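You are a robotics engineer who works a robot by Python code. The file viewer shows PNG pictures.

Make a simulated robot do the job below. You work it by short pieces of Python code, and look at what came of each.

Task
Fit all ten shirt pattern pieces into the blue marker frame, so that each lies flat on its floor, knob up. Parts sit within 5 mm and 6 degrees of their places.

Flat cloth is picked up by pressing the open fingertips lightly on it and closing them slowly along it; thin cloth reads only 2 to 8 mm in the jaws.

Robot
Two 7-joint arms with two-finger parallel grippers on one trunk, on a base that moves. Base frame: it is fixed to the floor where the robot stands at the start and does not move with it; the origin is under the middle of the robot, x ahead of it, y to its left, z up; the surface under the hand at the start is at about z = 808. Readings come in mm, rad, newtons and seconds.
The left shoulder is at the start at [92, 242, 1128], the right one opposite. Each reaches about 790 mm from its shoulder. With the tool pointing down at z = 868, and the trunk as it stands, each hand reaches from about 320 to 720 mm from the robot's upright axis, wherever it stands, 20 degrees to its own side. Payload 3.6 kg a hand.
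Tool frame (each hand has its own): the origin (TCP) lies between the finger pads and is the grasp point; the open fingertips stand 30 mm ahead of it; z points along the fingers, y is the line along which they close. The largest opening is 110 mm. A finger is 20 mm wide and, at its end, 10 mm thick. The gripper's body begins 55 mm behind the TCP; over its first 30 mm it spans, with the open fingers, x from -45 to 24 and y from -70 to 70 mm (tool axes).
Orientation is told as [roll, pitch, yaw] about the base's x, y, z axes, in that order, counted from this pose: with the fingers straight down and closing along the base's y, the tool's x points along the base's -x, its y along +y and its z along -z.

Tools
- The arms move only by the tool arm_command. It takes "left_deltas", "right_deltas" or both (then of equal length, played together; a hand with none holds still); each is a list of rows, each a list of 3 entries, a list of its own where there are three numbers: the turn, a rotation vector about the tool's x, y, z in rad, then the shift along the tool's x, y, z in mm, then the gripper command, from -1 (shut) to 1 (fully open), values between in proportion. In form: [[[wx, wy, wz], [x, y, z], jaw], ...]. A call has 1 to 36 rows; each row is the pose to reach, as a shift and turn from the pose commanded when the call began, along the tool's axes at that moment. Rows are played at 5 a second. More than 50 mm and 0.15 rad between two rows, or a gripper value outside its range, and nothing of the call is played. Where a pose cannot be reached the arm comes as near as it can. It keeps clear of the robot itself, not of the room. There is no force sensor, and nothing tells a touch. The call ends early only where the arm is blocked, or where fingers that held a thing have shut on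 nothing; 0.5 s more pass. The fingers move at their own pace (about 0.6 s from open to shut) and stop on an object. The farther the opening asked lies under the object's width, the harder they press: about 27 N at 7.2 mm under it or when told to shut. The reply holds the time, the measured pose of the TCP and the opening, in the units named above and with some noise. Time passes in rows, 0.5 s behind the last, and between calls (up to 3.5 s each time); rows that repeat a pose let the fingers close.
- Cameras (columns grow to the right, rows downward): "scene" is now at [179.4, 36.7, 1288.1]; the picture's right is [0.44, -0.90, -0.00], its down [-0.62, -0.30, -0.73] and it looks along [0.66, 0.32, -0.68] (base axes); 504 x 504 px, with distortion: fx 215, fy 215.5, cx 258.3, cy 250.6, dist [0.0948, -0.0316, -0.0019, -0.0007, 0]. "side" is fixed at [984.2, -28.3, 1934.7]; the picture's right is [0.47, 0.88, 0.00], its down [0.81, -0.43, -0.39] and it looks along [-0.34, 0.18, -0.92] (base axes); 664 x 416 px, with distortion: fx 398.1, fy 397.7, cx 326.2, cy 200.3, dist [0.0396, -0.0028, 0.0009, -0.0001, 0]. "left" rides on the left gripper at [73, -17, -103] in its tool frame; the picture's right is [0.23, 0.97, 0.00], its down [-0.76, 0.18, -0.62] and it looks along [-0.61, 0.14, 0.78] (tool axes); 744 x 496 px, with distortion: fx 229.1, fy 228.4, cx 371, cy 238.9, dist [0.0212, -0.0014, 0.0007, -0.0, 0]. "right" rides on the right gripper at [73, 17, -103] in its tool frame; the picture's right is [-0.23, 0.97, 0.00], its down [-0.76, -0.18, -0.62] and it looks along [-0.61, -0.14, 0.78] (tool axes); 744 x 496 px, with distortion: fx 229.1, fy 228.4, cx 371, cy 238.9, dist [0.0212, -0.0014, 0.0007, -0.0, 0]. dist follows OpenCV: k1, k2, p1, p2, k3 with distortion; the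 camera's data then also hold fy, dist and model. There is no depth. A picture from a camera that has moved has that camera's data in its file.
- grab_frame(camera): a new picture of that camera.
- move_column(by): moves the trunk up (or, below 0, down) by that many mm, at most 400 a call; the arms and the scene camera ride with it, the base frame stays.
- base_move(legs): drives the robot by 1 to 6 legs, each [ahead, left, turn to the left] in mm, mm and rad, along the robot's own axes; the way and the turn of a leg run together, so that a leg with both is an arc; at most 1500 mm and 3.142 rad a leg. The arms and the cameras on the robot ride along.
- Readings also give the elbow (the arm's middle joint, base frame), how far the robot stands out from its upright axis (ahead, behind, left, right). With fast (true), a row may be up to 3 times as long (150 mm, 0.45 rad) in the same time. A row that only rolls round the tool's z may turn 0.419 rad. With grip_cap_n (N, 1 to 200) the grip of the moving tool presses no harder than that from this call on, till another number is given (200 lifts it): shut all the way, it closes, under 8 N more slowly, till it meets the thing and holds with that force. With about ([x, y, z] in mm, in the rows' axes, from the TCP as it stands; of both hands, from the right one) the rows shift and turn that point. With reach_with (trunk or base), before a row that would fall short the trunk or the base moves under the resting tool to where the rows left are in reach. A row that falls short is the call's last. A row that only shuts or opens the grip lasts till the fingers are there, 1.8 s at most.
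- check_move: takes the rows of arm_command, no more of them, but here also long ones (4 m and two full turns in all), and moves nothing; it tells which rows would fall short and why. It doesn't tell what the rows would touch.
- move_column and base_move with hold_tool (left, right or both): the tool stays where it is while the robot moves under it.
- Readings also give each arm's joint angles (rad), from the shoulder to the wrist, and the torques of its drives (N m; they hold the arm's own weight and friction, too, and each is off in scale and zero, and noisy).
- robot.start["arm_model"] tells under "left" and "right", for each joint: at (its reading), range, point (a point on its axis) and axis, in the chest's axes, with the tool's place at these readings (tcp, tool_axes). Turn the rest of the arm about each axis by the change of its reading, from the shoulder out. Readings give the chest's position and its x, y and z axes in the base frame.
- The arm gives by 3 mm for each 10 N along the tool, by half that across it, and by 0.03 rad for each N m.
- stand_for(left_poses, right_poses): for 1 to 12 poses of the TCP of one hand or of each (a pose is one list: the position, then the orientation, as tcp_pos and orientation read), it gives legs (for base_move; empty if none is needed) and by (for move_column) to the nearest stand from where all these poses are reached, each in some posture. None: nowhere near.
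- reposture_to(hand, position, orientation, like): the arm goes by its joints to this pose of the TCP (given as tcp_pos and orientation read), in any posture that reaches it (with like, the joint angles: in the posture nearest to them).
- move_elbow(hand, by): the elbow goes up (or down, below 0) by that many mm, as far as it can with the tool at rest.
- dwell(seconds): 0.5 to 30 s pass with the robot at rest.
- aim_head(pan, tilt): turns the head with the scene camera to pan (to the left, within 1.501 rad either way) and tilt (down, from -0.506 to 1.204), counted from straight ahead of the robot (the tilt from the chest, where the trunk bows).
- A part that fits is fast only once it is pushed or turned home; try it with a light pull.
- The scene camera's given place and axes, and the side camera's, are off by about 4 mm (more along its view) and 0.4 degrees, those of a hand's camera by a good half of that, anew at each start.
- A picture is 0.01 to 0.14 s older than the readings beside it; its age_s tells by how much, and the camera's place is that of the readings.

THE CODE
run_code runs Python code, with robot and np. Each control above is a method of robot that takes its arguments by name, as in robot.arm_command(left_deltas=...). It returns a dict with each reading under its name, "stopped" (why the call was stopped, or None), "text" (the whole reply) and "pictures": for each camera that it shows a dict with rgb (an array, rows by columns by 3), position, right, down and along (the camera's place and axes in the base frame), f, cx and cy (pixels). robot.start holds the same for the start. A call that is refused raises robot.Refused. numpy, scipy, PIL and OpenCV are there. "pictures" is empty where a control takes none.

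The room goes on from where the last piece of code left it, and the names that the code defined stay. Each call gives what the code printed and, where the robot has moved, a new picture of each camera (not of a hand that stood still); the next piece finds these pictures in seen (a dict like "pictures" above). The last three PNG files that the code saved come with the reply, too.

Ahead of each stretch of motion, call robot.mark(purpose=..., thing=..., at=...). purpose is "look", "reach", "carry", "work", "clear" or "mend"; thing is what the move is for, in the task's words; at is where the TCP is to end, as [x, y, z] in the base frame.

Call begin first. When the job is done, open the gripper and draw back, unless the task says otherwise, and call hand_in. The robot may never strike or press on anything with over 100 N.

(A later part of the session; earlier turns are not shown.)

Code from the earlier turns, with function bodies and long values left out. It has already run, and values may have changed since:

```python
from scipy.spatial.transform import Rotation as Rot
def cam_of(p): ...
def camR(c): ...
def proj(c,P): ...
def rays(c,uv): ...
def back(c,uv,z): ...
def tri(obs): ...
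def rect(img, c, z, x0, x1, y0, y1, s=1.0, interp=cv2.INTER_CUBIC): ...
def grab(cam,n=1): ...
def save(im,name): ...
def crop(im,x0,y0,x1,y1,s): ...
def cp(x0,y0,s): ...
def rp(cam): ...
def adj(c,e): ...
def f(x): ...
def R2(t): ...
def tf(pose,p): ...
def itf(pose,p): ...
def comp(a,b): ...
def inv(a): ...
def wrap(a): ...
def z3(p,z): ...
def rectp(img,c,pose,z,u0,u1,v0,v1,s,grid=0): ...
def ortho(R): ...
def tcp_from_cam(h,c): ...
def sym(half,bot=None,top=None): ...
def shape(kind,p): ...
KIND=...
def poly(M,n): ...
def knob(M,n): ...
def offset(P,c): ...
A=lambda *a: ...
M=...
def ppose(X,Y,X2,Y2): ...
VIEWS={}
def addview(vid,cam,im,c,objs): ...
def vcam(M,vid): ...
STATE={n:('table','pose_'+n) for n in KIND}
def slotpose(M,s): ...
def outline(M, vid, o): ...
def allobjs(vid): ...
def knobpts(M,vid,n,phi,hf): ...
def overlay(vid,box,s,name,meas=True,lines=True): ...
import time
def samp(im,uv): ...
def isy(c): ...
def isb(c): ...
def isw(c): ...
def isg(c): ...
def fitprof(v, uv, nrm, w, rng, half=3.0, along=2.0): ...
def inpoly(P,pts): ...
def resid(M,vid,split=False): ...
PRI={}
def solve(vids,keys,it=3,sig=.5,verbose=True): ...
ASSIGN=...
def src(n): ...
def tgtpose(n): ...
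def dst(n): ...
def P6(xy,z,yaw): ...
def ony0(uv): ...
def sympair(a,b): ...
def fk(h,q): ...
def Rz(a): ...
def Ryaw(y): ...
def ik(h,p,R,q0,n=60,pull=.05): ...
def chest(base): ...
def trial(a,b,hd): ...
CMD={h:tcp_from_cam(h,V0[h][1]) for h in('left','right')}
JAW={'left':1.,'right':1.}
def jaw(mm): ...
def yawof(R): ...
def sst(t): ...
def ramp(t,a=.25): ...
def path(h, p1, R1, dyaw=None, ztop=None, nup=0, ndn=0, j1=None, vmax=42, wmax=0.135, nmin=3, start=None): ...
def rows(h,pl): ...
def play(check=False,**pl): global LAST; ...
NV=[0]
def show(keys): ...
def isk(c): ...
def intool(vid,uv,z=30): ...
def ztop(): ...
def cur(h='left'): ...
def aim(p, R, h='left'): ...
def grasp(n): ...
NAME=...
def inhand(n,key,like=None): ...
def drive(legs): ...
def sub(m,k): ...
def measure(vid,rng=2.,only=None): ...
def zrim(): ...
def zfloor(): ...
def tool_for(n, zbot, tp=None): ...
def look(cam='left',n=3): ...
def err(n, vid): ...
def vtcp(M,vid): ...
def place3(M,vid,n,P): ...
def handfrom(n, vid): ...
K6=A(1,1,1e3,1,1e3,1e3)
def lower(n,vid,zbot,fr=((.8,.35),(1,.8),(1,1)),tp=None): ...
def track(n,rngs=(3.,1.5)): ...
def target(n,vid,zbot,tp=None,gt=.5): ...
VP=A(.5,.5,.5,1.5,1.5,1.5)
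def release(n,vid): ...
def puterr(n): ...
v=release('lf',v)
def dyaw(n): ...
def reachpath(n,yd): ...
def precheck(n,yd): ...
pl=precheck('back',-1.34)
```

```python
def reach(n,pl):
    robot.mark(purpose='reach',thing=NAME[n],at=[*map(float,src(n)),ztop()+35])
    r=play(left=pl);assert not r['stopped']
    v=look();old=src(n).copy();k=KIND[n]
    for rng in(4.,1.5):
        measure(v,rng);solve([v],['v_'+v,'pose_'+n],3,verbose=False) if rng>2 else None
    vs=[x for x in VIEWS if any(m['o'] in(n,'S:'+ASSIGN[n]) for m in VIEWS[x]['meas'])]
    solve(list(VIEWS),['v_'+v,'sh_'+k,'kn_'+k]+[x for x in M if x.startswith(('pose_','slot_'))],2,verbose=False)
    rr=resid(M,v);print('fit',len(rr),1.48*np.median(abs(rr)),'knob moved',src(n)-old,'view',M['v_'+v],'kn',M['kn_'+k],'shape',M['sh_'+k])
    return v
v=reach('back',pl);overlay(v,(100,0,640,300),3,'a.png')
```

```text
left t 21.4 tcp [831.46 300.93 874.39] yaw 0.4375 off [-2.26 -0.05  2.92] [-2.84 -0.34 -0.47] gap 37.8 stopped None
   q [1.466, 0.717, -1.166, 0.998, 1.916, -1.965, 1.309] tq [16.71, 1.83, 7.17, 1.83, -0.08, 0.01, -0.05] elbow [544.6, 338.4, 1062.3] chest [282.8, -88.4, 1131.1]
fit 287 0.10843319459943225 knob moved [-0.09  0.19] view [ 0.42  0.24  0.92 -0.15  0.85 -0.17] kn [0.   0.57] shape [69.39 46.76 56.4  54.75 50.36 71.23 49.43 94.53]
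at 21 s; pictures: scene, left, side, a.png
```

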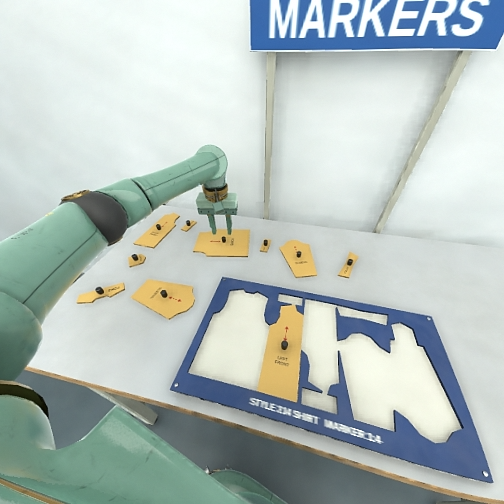

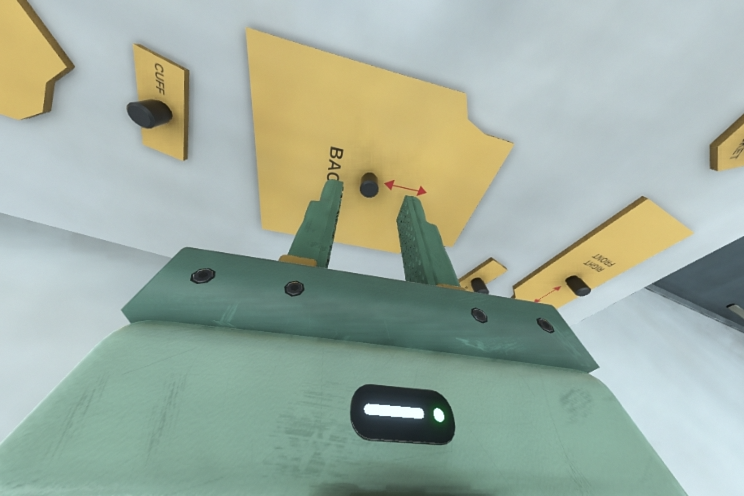

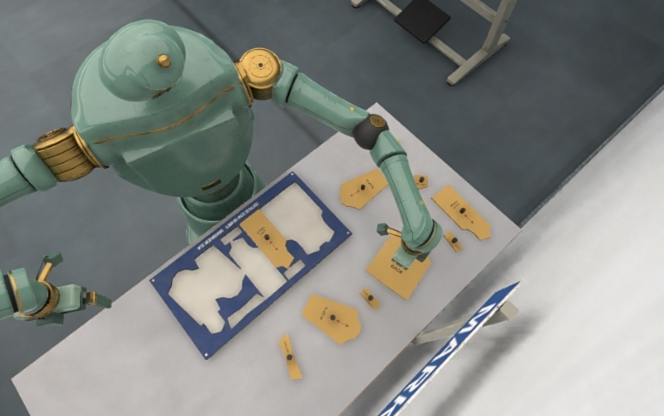

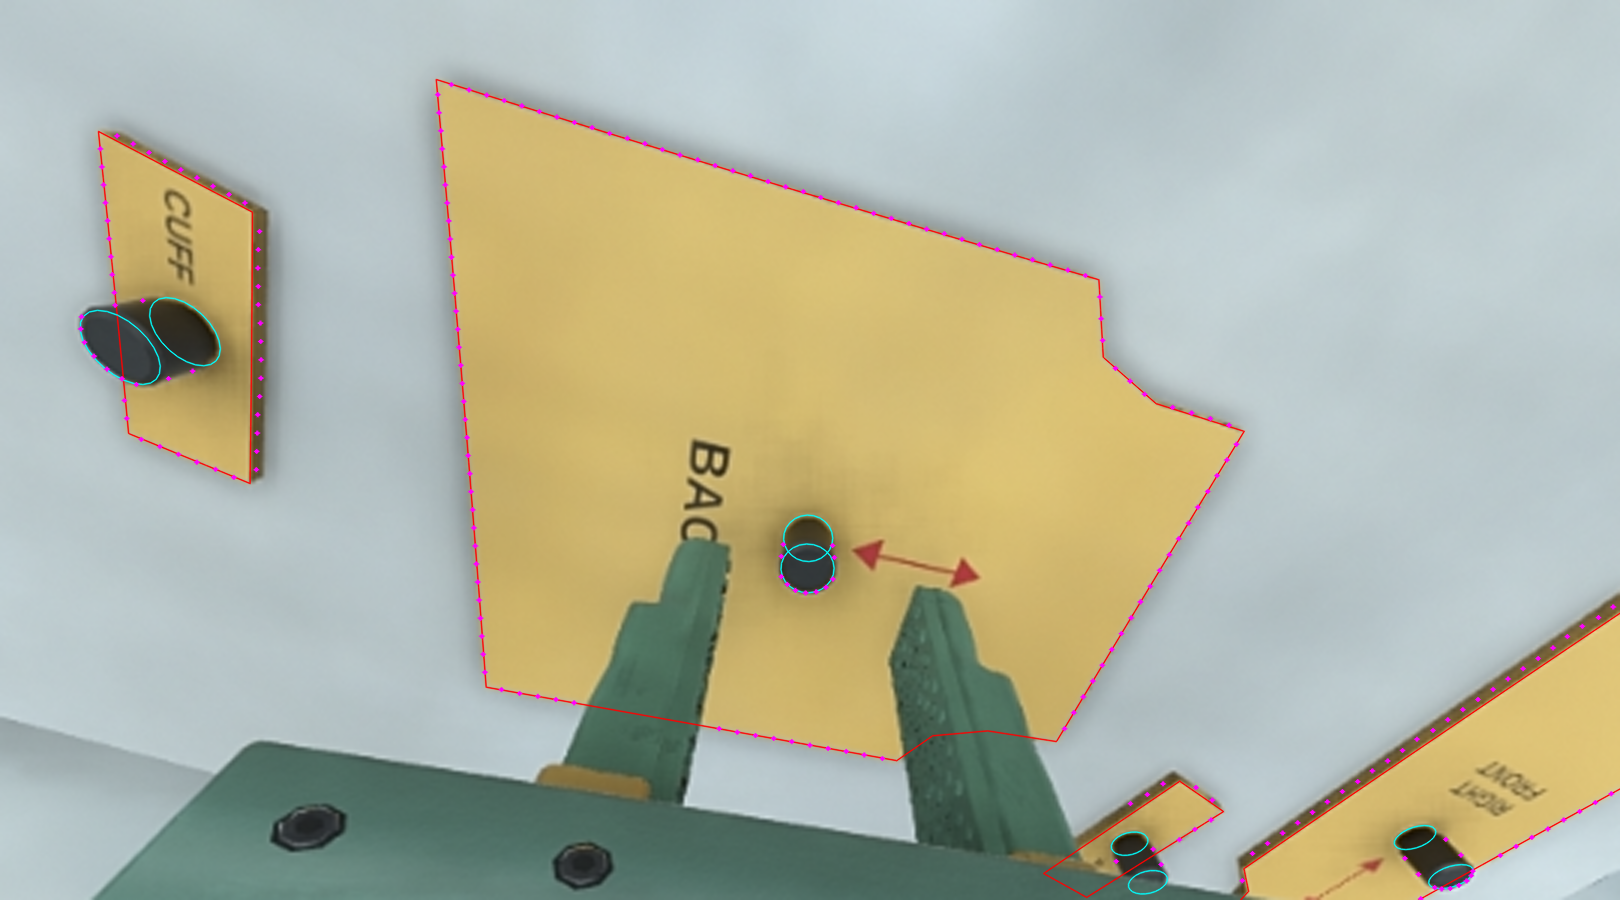

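```python
def grasp(n,vid):
    pm,Rm=vtcp(M,vid);p0,R0=CMD['left'];p=p0+(np.r_[src(n),ztop()+12]-(pm+Rm@A(0,0,23)));pl=[];print('step',p-p0)
    assert np.linalg.norm((p-p0)[:2])<8
    for s,sz in((.7,.25),(1,.62),(1,.9),(1,1)):
        q=p0+s*(p-p0);q[2]=p0[2]+sz*(p[2]-p0[2]);pl.append((q,R0,JAW['left']))
    pl.append((p,R0,-1.));r=play(left=pl);assert 10<r['left_finger_gap']<16
    k='pose_'+n+'_g';M[k]=M['pose_'+n].copy();PRI[k]=(M[k].copy(),A(1,1,.05));STATE[n]=('table',k);v=look()
    for rng in(4.,1.5): measure(v,rng);solve([v],[k,'v_'+v],3,verbose=rng<2)
    inhand(n,'hand_'+n,handfrom(n,v));q=M['hand_'+n]
    print('shift',(M[k]-M['pose_'+n])*[1,1,1e3],'in hand',q*K6,'knob',tf(q[:3],knob(M,n)));return v
def clearance(n,pl):
    q=M[STATE[n][1]];P=np.c_[tf(q[:3],poly(M,n)),np.full(len(poly(M,n)),q[3]-M['th'][0])]*[-1,1,-1];worst={}
    seq=[CMD['left']+(0,)]+pl
    for a,b in zip(seq,seq[1:]):
        for s in np.linspace(0,1,5):
            W=(1-s)*(a[0]+P@a[1].T)+s*(b[0]+P@b[1].T);z=W[:,2].min()
            for o,st in STATE.items():
                if o!=n and inpoly(W[:,:2],[tf(M[st[1]][:3],knob(M,o))])[0]>-11: worst[o]=min(worst.get(o,99),round(z-(ztop()+18+(8.3 if st[0]=='frame' else 0)),1))
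    return worst
def carrypath(n,h=5):
    p,R=tool_for(n,zrim()+h);R=Ryaw(yawof(R));p=p-A(-1,0,1)
    pl=path('left',p,R,dyaw=dyaw(n),ztop=895,nup=2,ndn=2);print(len(pl),'knob clearance',clearance(n,pl));play(check=True,left=pl);return pl
v=grasp('back',v);pl=carrypath('back')
```

```text
step [  1.89  -0.6  -32.36]
left t 23.0 tcp [834.07 300.7  841.31] yaw 0.4384 off [-1.54  0.31  2.2 ] [-2.71  1.11  0.47] gap 13.5 stopped None
   q [1.414, 0.689, -1.161, 0.948, 1.85, -1.88, 1.241] tq [16.27, 2.57, 6.93, 2.29, 0.11, 0.04, -0.06] elbow [546.8, 332.1, 1045.1] chest [282.9, -88.5, 1131.1]
{'left14': (261, 0.11)}
shift [0.05 0.05 0.04] in hand [  0.33  -0.67  -0.1  -34.7    1.41  -2.06] knob [ 0.33 -0.1 ]
22 knob clearance {}
every row is in reach
at 23 s; pictures: scene, left, side
```

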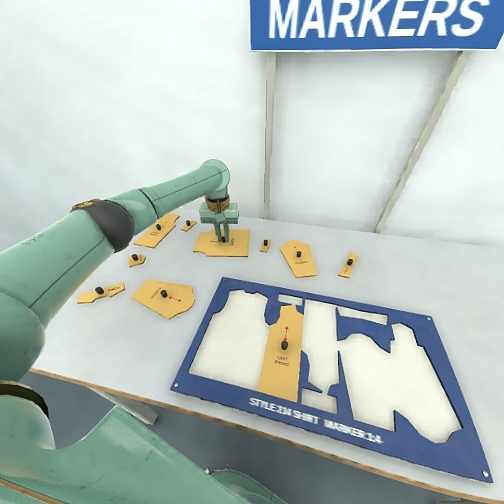

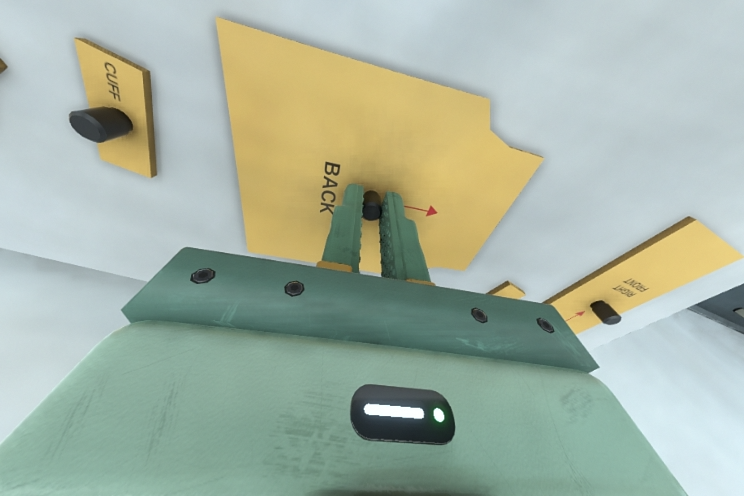

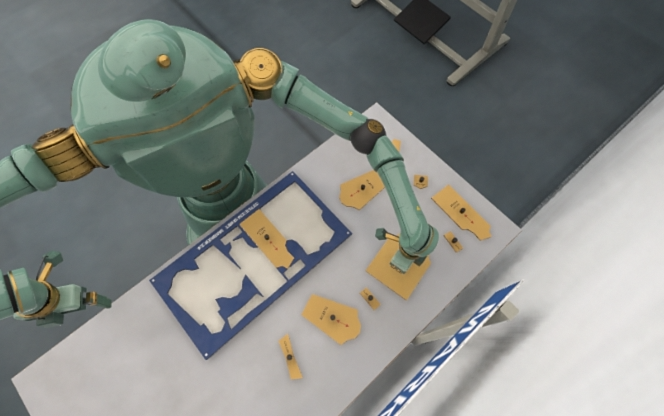

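```python
def carry(n,pl):
    robot.mark(purpose='carry',thing=NAME[n],at=[*map(float,tool_for(n,zfloor())[0])])
    r=play(left=pl);assert not r['stopped'] and r['left_finger_gap']>10
    return track(n,(5.,2.5,1.5))
v=carry('back',pl)
t=time.time();SD=solve(list(VIEWS),list(M),2,verbose=False);print(time.time()-t,err('back',v));show(['zt','th','ffl','fdep','clr','slot_back','cam_left']);puterr('lf')
overlay(v,(100,0,640,300),3,'a.png')
```

```text
left t 27.7 tcp [559.3   93.91 861.63] yaw -1.3415 off [-2.02 -1.06  2.36] [ 0.34 -1.48  0.12] gap 13.5 stopped None
   q [1.175, 0.862, -1.23, 2.388, 1.979, -2.183, 0.85] tq [10.38, 1.78, 7.49, 2.67, -0.01, -0.05, -0.04] elbow [492.4, 373.8, 1008.8] chest [282.8, -88.5, 1131.5]
{'left15': (299, 0.11)}
in hand [  0.35  -0.58  -0.66 -34.56  -2.07  -2.93] view [ 0.67 -0.67 -0.02  0.16 -1.06  1.49]
ERR u,v,yaw,height,tilts [ 0.23 -0.63 -2.27 11.94  2.76 -0.49]
3.4831175804138184 [ 0.3  -0.64 -2.04 11.97  2.9   0.24]
zt [801.38] [0.33]
th [5.23] [0.17]
ffl [8.17] [0.18]
fdep [5.88] [0.14]
clr [0.77] [0.07]
slot_back [-171.38  -21.28] [0.18 0.11]
cam_left [-0.26  0.92  0.71  0.91  0.29  0.45] [0.2  0.26 0.24 0.54 0.65 0.73]
PUT lf [-0.05 -0.65 -0.95]
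at 28 s; pictures: scene, left, side, a.png
```

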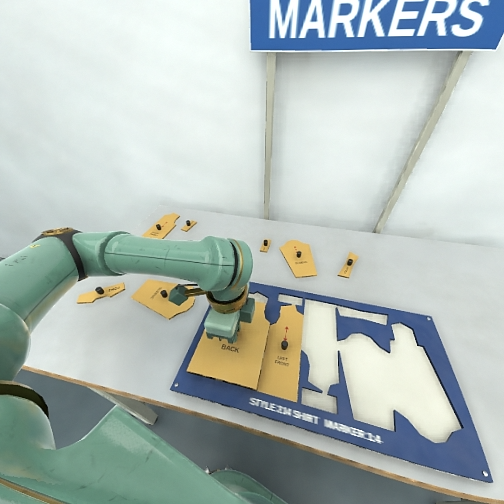

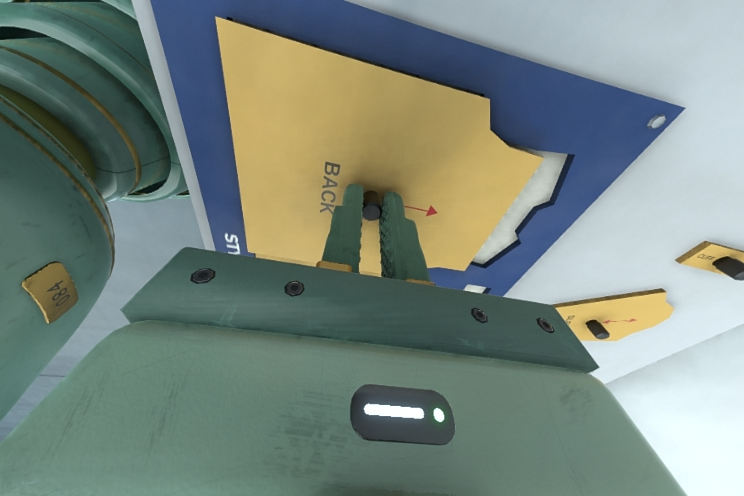

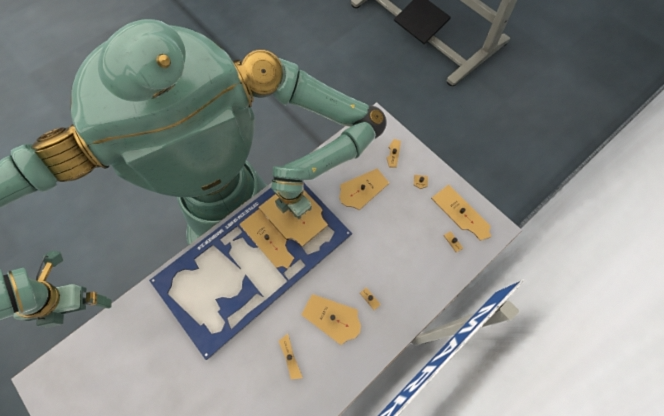

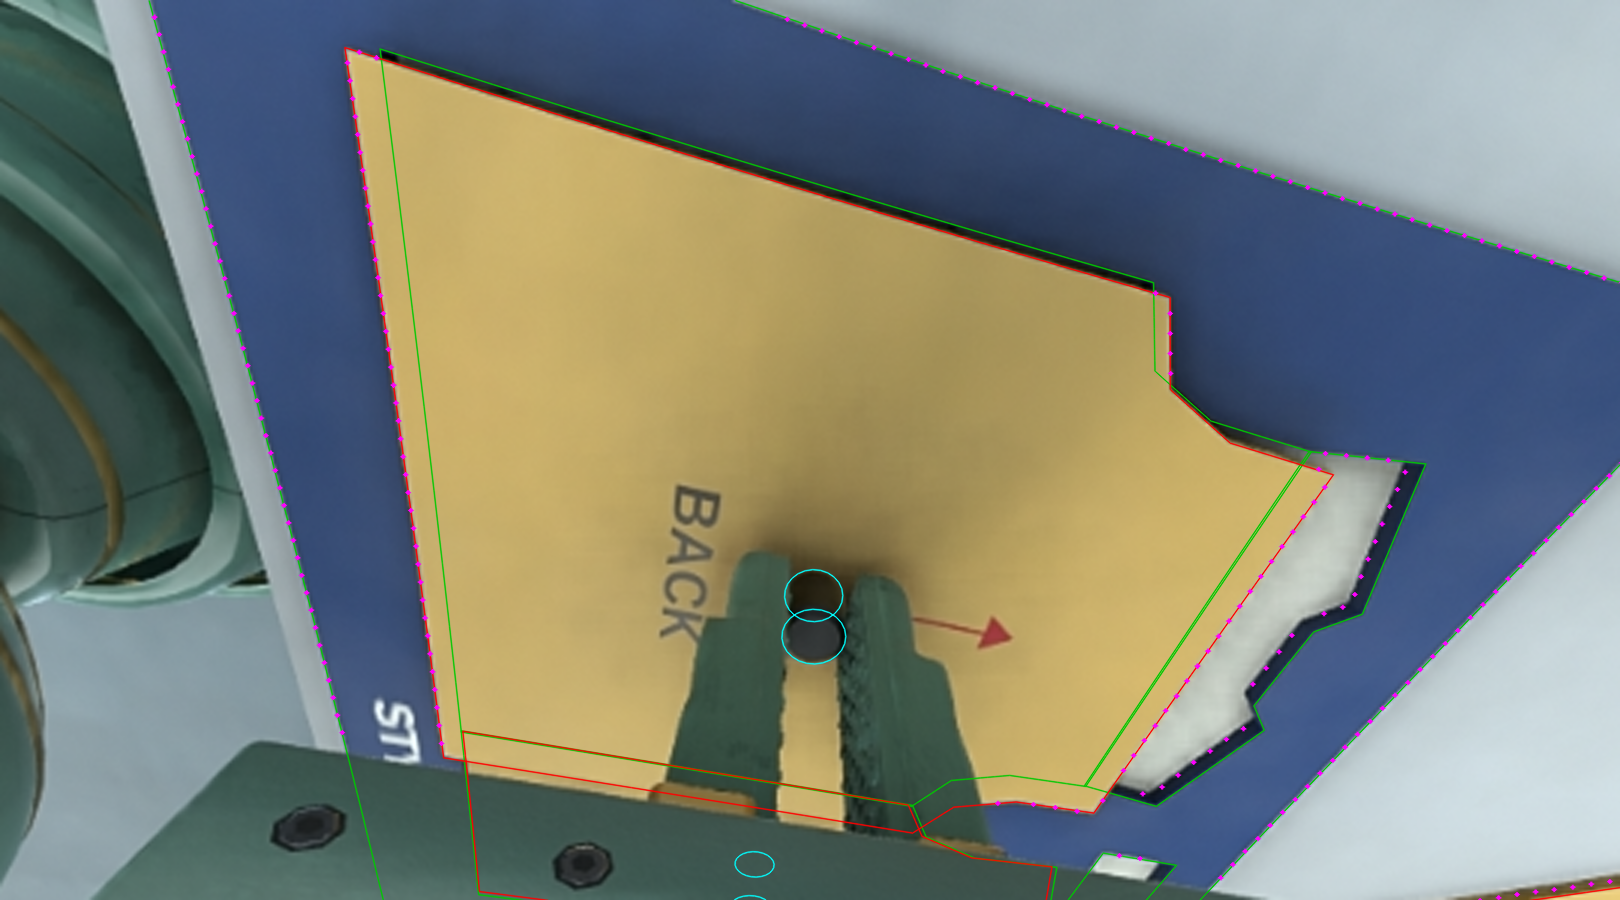

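```python
def gaps(n,pose):
    P=tf(pose,poly(M,n));D=np.concatenate([np.linspace(a,b,30) for a,b in zip(P,np.roll(P,-1,0))]);out={}
    for o,st in STATE.items():
        if st[0]=='frame' and o!=n:
            Q=tf(M[st[1]][:3],poly(M,o));g=min(-inpoly(Q,D).max(),-inpoly(P,Q).max())
            if g<3: out[o]=round(g,2)
    return out
print(gaps('back',tgtpose('back')))
def part(n,vid,g=.75,off=(0,0,0)):
    e=err(n,vid);tp=tgtpose(n);off=np.array(off,float);k=off+(e[:3]-off)*(1-A(g,g,1));k[:2]=off[:2]+np.clip(k[:2]-off[:2],-.3,.3)
    return np.r_[tp[:2]+R2(M['frame'][2])@k[:2],tp[2]+k[2]*1e-3]
r=lower('back',v,zrim()-2.5,fr=((1,.3),(1,.65),(1,1)),tp=part('back',v))
v=track('back')
```

```text
{'lf': np.float64(0.97)}
step [ 0.43  0.29 -8.59] [1.38 0.44 2.04]
left t 28.8 tcp [560.09  95.73 852.81] yaw -1.3428 off [-1.66  0.48  2.13] [-0.37 -2.7  -3.3 ] gap 13.5 stopped None
   q [1.143, 0.864, -1.229, 2.382, 1.937, -2.171, 0.829] tq [10.35, 1.75, 7.5, 2.31, 0.13, -0.04, -0.09] elbow [490.0, 371.5, 1004.0] chest [282.8, -88.5, 1131.5]
{'left16': (346, 0.11)}
in hand [  0.6   -0.71  -0.46 -34.5   -1.8   -4.17] view [-0.58 -0.29  0.09 -0.97  0.16 -0.95]
ERR u,v,yaw,height,tilts [-0.79 -0.68 -0.35  3.33  4.74  0.39]
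at 29 s; pictures: scene, left, side
```

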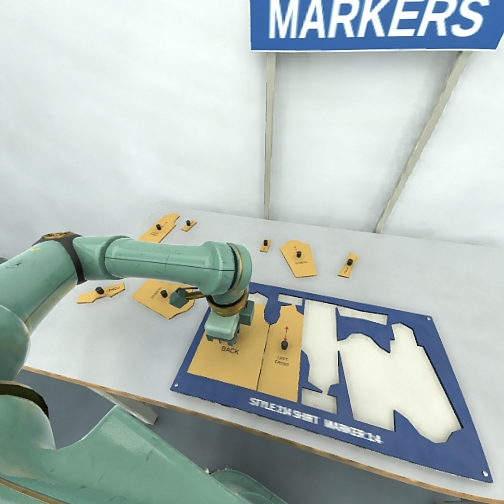

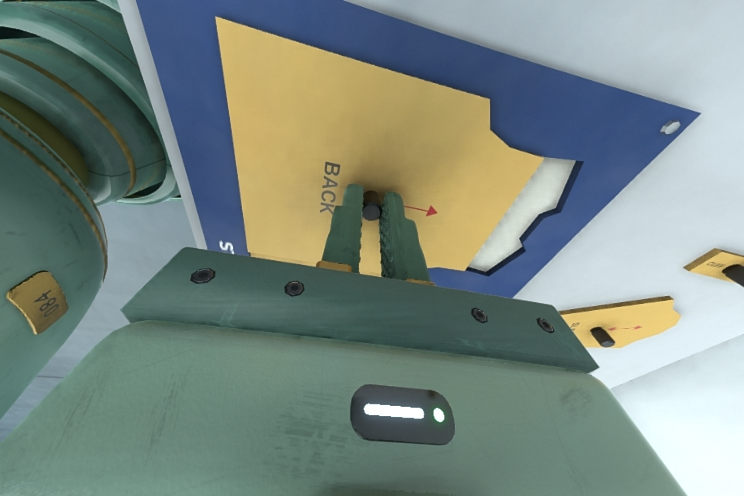

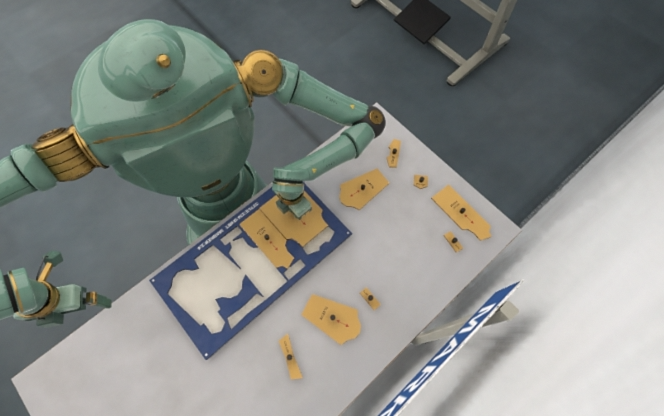

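```python
r=lower('back',v,zfloor()-.6,fr=((1,.6),(1,1)),tp=part('back',v,off=(-.3,-.4,0)))
v=track('back');overlay(v,(150,0,600,300),3.6,'a.png',lines=False,meas=False)
```

```text
step [ 0.31 -0.38 -3.93] [2.27 0.73 0.35]
left t 29.5 tcp [559.77  93.6  849.26] yaw -1.3420 off [-2.28 -1.27  2.51] [-2.24 -2.72 -2.83] gap 13.5 stopped None
   q [1.134, 0.859, -1.23, 2.372, 1.925, -2.168, 0.82] tq [8.73, 2.03, 6.21, 2.86, -0.03, 0.06, -0.04] elbow [485.3, 374.5, 1002.8] chest [282.6, -88.6, 1131.6]
{'left17': (291, 0.09)}
in hand [  0.6   -0.82  -0.21 -34.65  -2.     0.35] view [ 1.38 -0.32 -0.18  0.06 -0.63  0.12]
ERR u,v,yaw,height,tilts [ 0.45  0.14 -0.6  -0.25 -1.33 -0.59]
at 29 s; pictures: scene, left, side, a.png
```

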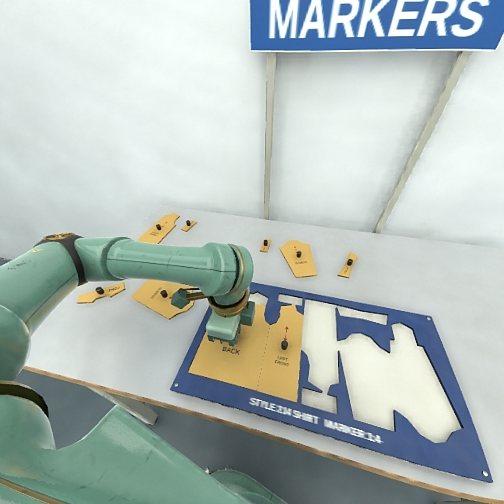

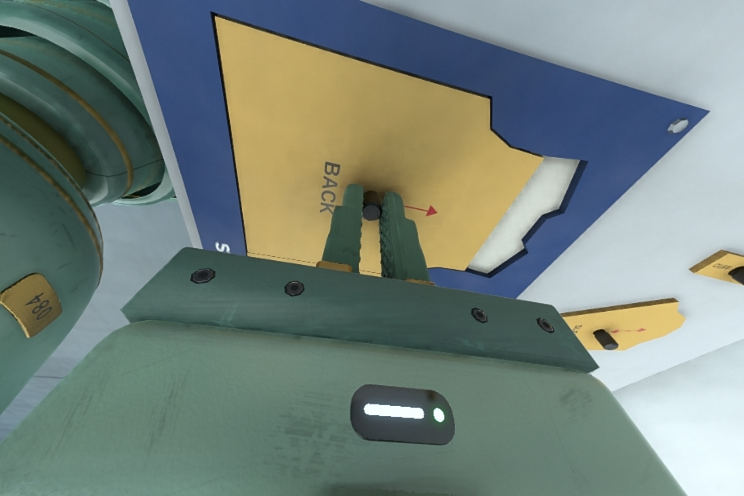

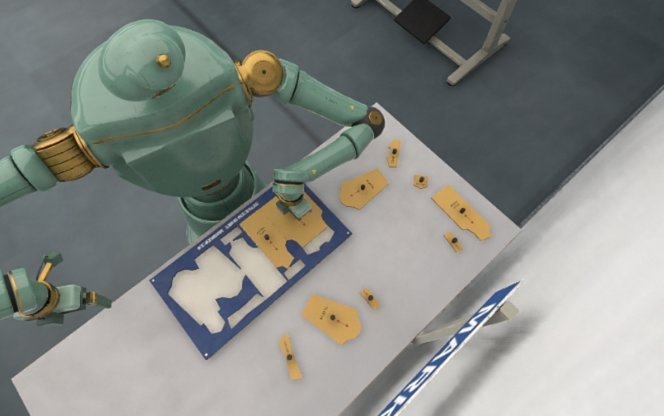

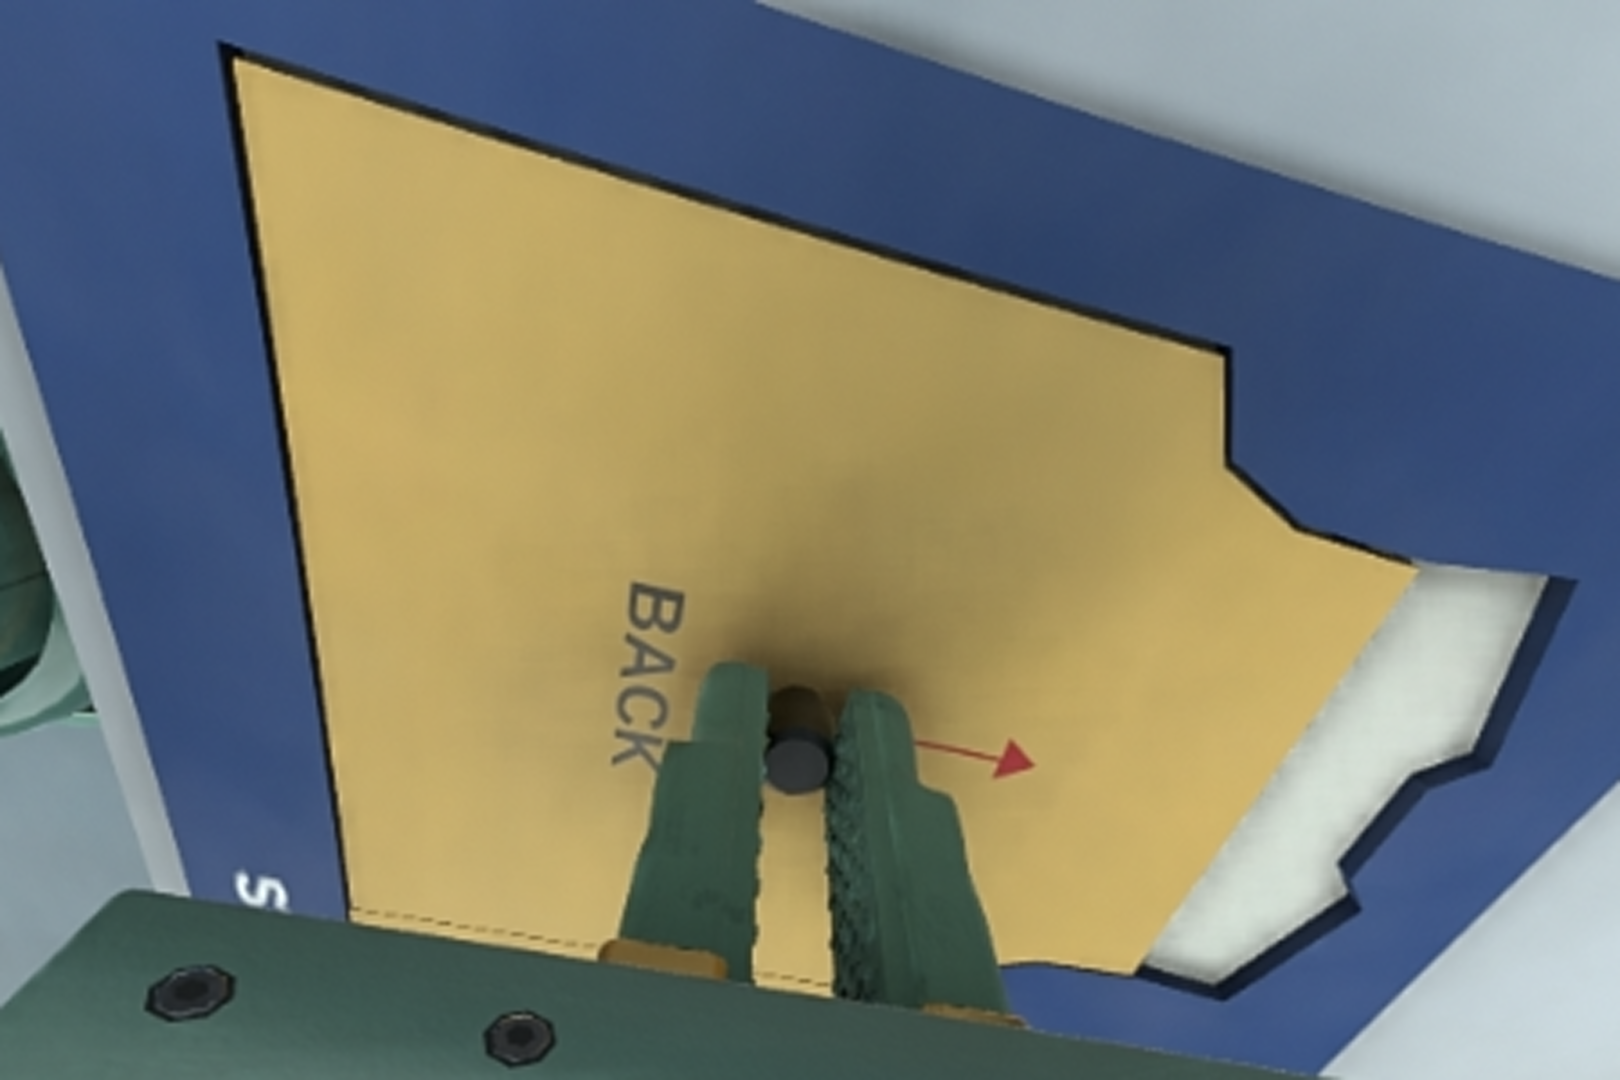

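```python
v=release('back',v);print(gaps('yoke',tgtpose('yoke')),gaps('back',M['put_back'][:3]))
pl=precheck('yoke',.4)
```

```text
left t 31.0 tcp [559.99  95.02 885.48] yaw -1.3411 off [-2.07  0.15  0.73] [-2.33 -3.26 -1.93] gap 38.1 stopped None
   q [1.274, 0.869, -1.243, 2.407, 2.082, -2.196, 0.89] tq [9.5, 1.2, 7.07, 1.35, 0.05, -0.05, -0.08] elbow [499.7, 375.4, 1030.3] chest [282.7, -88.5, 1131.5]
{'left18': (265, 0.08)}
PUT back [ 0.55 -0.13 -1.9 ]
{'back': np.float64(1.07)} {'lf': np.float64(0.45)}
yoke 13 29 src yaw -2.1014716477304263
every row is in reach
at 31 s; pictures: scene, left, side
```

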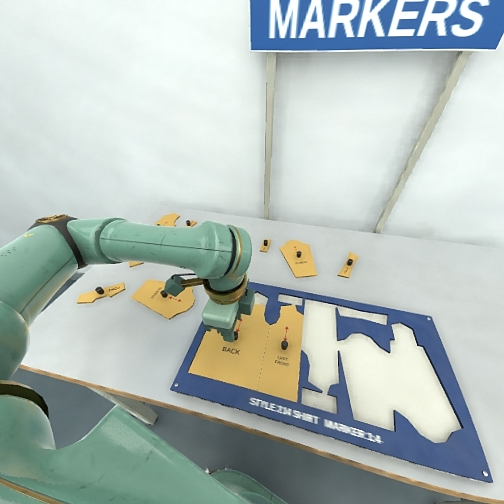

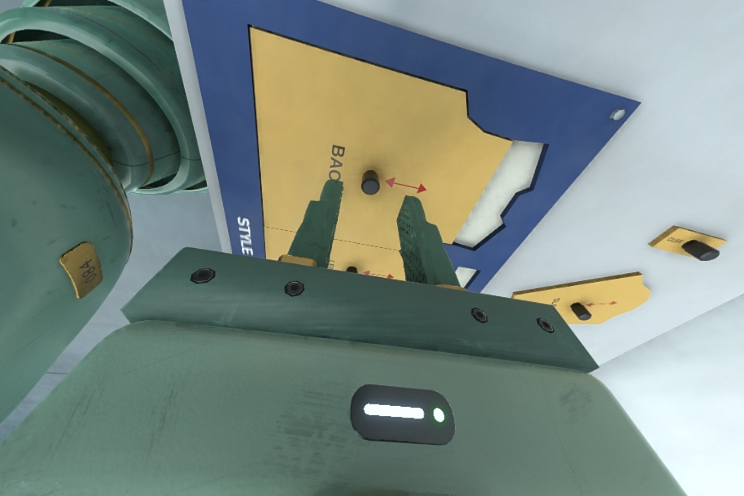

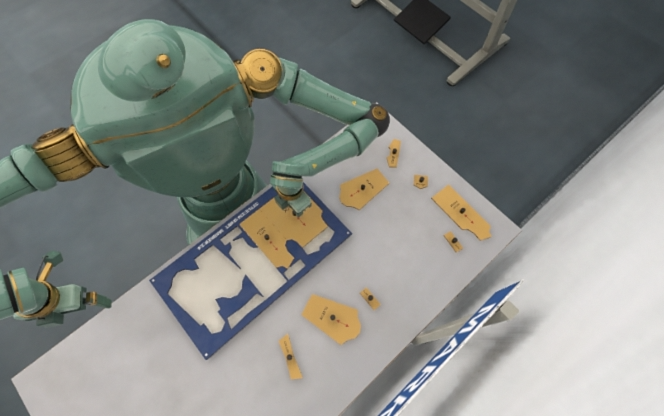

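```python
v=reach('yoke',pl);overlay(v,(200,60,560,280),4,'a.png')
assert 1.48*np.median(abs(resid(M,v)))<.25 and sum(len(m['uv']) for m in VIEWS[v]['meas'] if m['o']=='yoke')>25
v=grasp('yoke',v);pl=carrypath('yoke',4)
```

```text
left t 34.1 tcp [517.44 472.56 872.56] yaw -2.1014 off [-1.92  0.45  0.94] [ 2.17 -4.03  0.06] gap 38.1 stopped None
   q [0.969, 1.897, -1.204, 1.932, 2.023, -1.304, -1.677] tq [2.45, 9.36, 7.79, -0.82, -0.04, -0.02, -0.03] elbow [254.1, 458.8, 1191.7] chest [282.6, -88.2, 1131.9]
fit 224 0.09621181670072937 knob moved [-0.   -0.01] view [-0.24  1.38  0.17 -2.19 -0.24 -0.25] kn [-0.    0.68] shape [49.39 52.31  9.2  19.2  21.81 12.32 13.92]
step [  2.53   0.81 -31.83]
left t 35.7 tcp [520.73 471.99 839.63] yaw -2.1003 off [-1.15 -0.93 -0.15] [ 2.73 -3.23  1.19] gap 12.4 stopped None
   q [0.941, 1.84, -1.255, 1.894, 1.948, -1.22, -1.688] tq [3.82, 9.11, 8.19, -0.7, 0.03, -0.11, -0.03] elbow [270.1, 463.2, 1176.3] chest [282.7, -88.2, 1131.9]
{'left20': (192, 0.14)}
shift [0.17 0.   0.99] in hand [   -0.66    -0.16 -1741.95   -34.41    -1.54    -2.7 ] knob [ 0.01 -0.27]
29 knob clearance {'sl1': np.float64(30.7)}
every row is in reach
at 36 s; pictures: scene, left, side, a.png
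```

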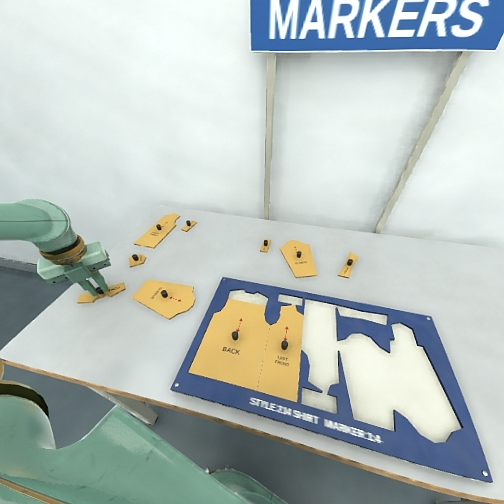

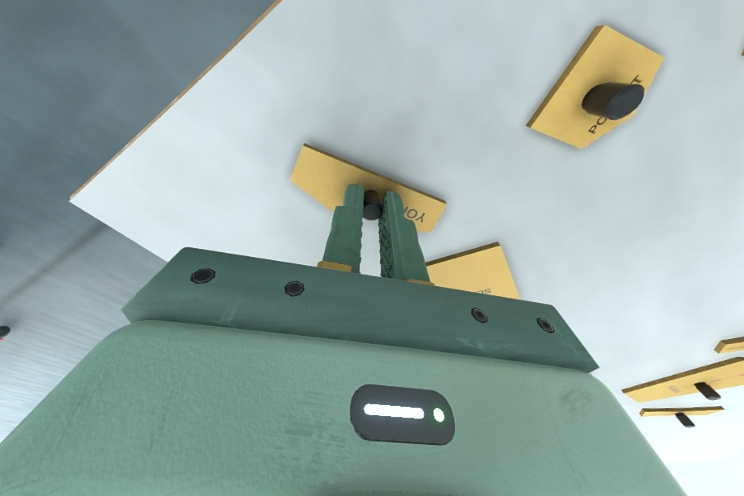

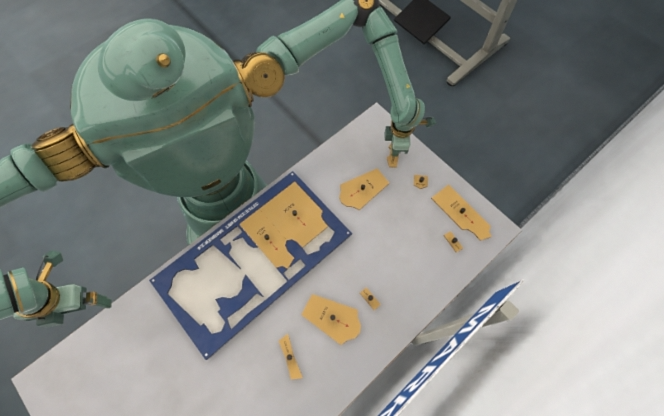

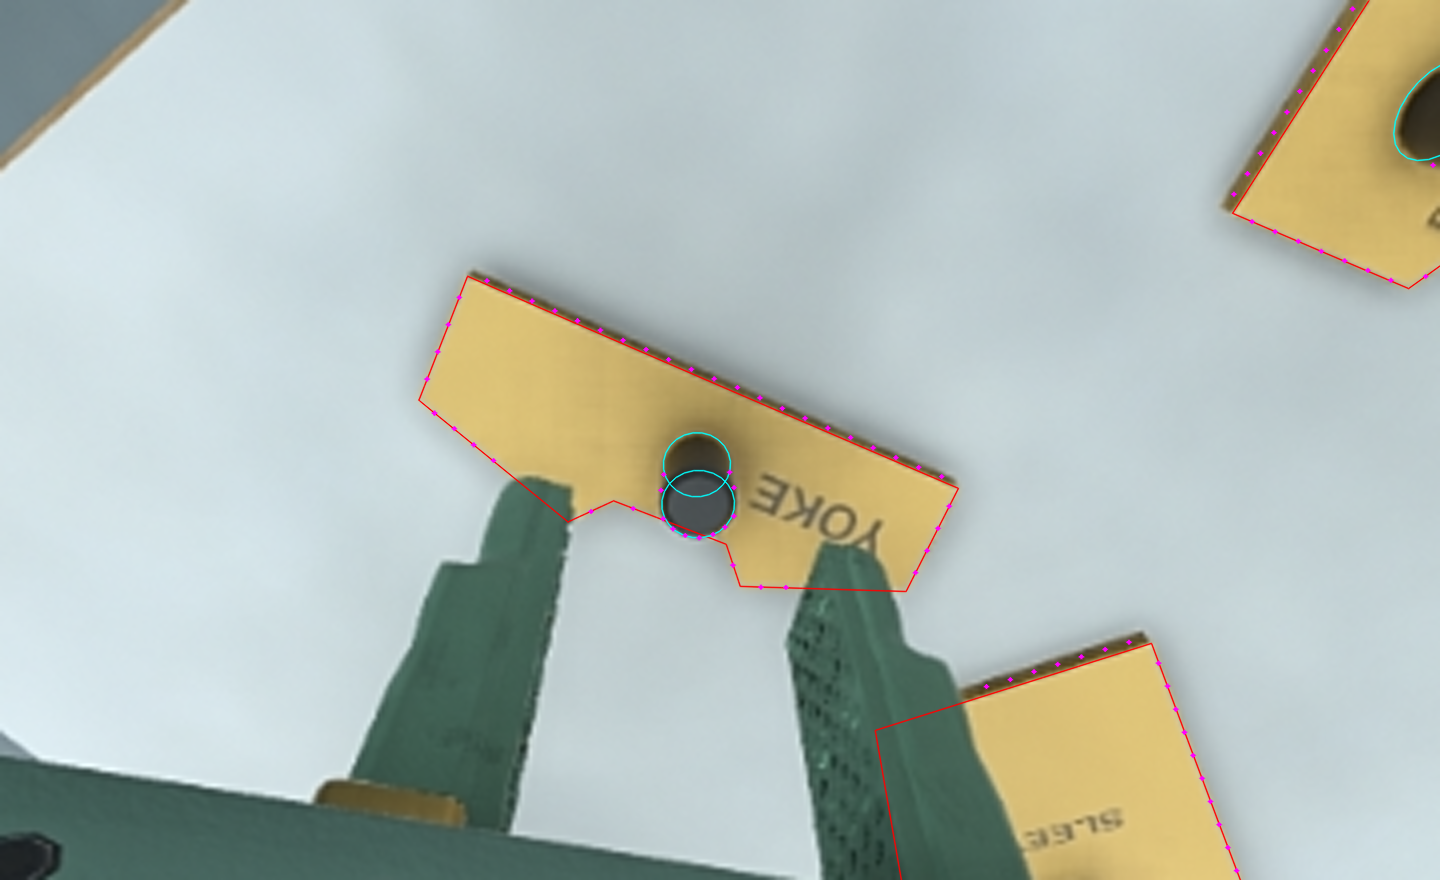

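```python
def track(n,rngs=(3.,1.5)):
    old=M[STATE[n][1]];key=f'hand_{n}_{NV[0]+1}';inhand(n,key,old);PRI[key]=(M['hand_'+n].copy(),A(.3,.3,.008,.25,.015,.015));v=look()
    for rng in rngs: measure(v,rng);sd=solve([v],[key,'v_'+v],3,verbose=rng==rngs[-1])
    print('in-hand change',(M[key]-M['hand_'+n])*K6,'n',sum(len(m['uv']) for m in VIEWS[v]['meas'] if m['o']==n),'view',M['v_'+v]);print('ERR u,v,yaw,height,tilts',err(n,v));return v
def full(n,v):
    global SD;SD=solve(list(VIEWS),list(M),2,verbose=False);print('refit ERR',err(n,v),'clr',M['clr'],'gaps at nominal',gaps(n,tgtpose(n)))
v=carry('yoke',pl);full('yoke',v)
overlay(v,(160,60,600,290),3.6,'a.png')
```

```text
left t 41.8 tcp [668.4  118.93 859.33] yaw 0.4019 off [-0.81 -0.79  1.25] [-4.57 -5.44  2.05] gap 12.4 stopped None
   q [1.265, 0.812, -1.197, 1.993, 1.96, -2.089, 2.204] tq [12.35, 2.08, 8.92, 2.29, -0.06, 0.0, -0.08] elbow [513.3, 363.0, 1023.3] chest [282.8, -87.7, 1130.6]
{'left21': (372, 0.11)}
in-hand change [-0.01 -0.08  0.42  0.15  8.36 -2.16] n 18 view [ 0.28  0.22  0.16 -0.04  0.    1.38]
ERR u,v,yaw,height,tilts [ 0.72  0.38  1.42 10.29 -2.67  7.59]
refit ERR [ 0.67  0.29  1.53 10.43 -1.37  8.95] clr [0.73] gaps at nominal {'back': np.float64(0.91)}
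at 42 s; pictures: scene, left, side, a.png
```

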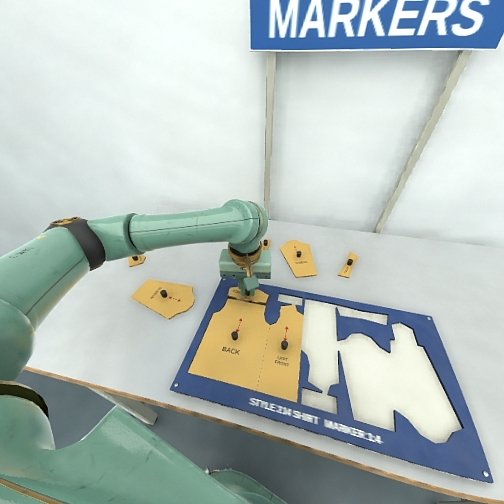

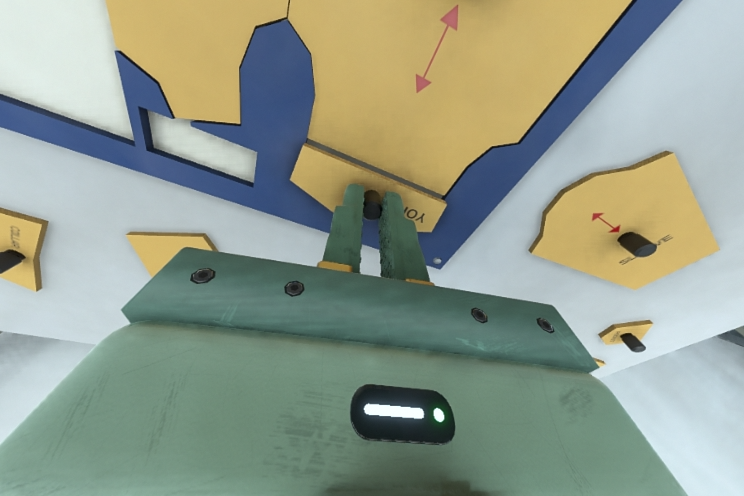

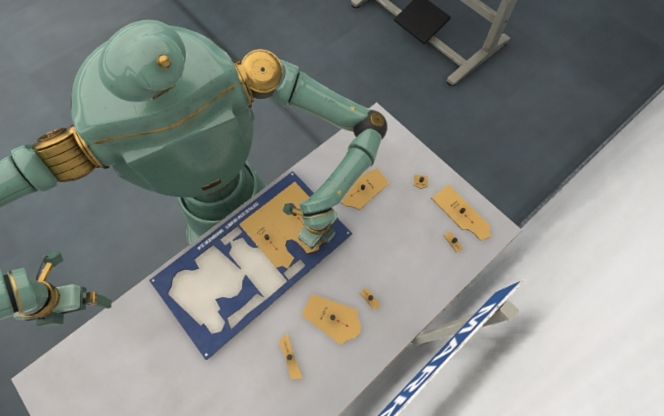

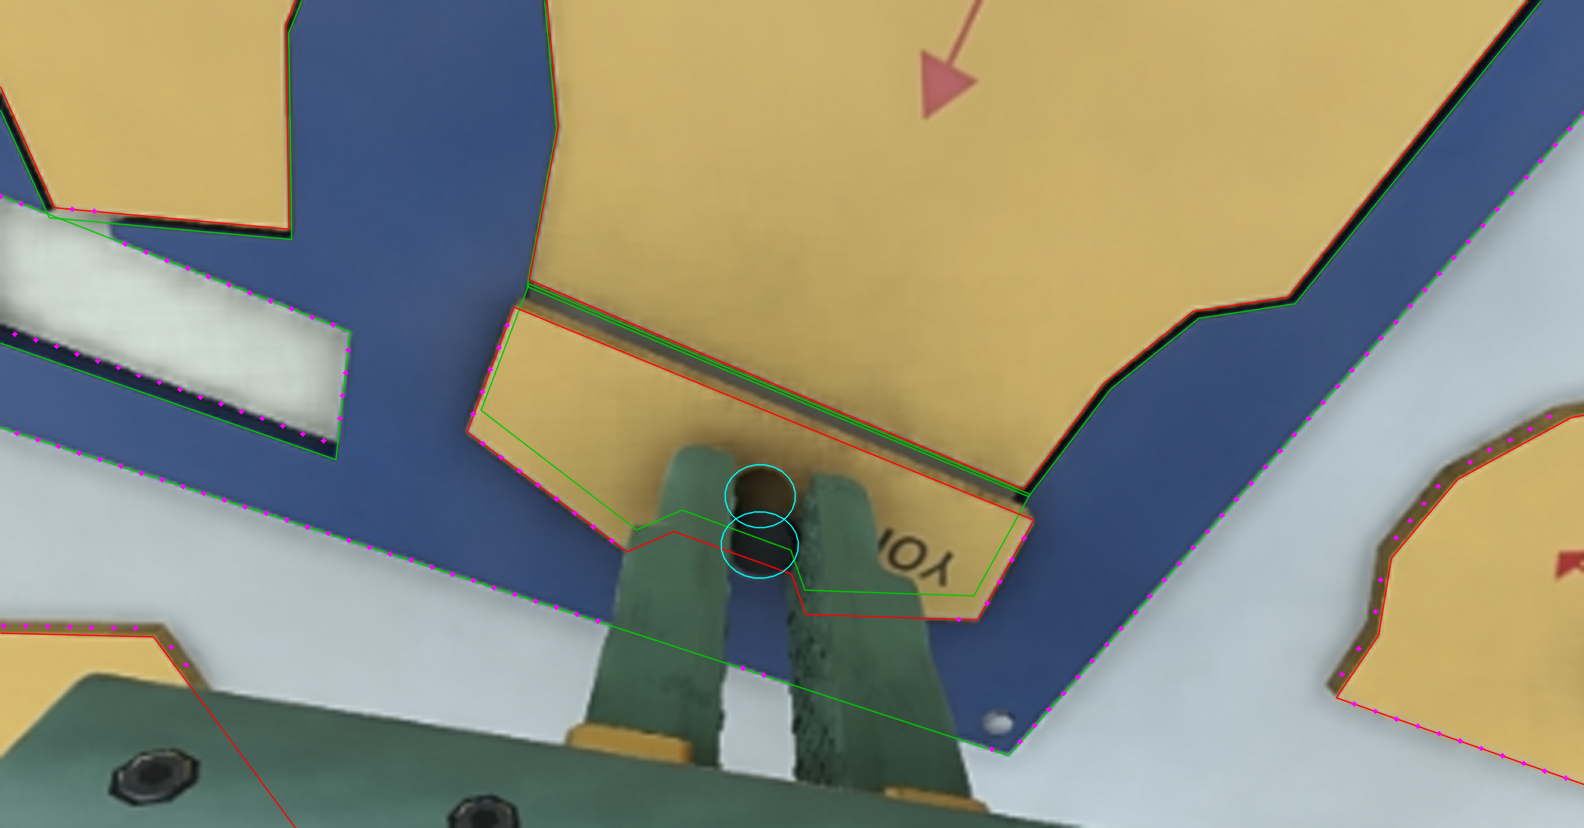

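```python
target.__defaults__=(None,.3)
r=lower('yoke',v,zrim()-2.5,fr=((1,.25),(1,.62),(1,1)),tp=part('yoke',v))
v=track('yoke');overlay(v,(250,100,500,260),6,'a.png',lines=False,meas=False)
```

```text
step [-0.26  0.47 -7.03] [-1.01  2.52 -1.52]
left t 42.8 tcp [666.36 120.17 852.63] yaw 0.3997 off [-2.58 -0.01  1.58] [-0.86 -7.69  1.38] gap 12.4 stopped None
   q [1.248, 0.813, -1.197, 1.991, 1.939, -2.077, 2.194] tq [11.95, 2.39, 8.96, 2.42, -0.04, 0.03, -0.08] elbow [506.4, 366.3, 1019.3] chest [282.8, -87.8, 1130.6]
{'left22': (371, 0.09)}
in-hand change [ 0.09  0.03 -0.33  0.12  6.75 -3.75] n 19 view [-0.74  0.64  0.01  1.07 -0.45 -0.3 ]
ERR u,v,yaw,height,tilts [-0.37 -0.74  0.07  4.17 -2.34  9.3 ]
at 43 s; pictures: scene, left, side, a.png
```

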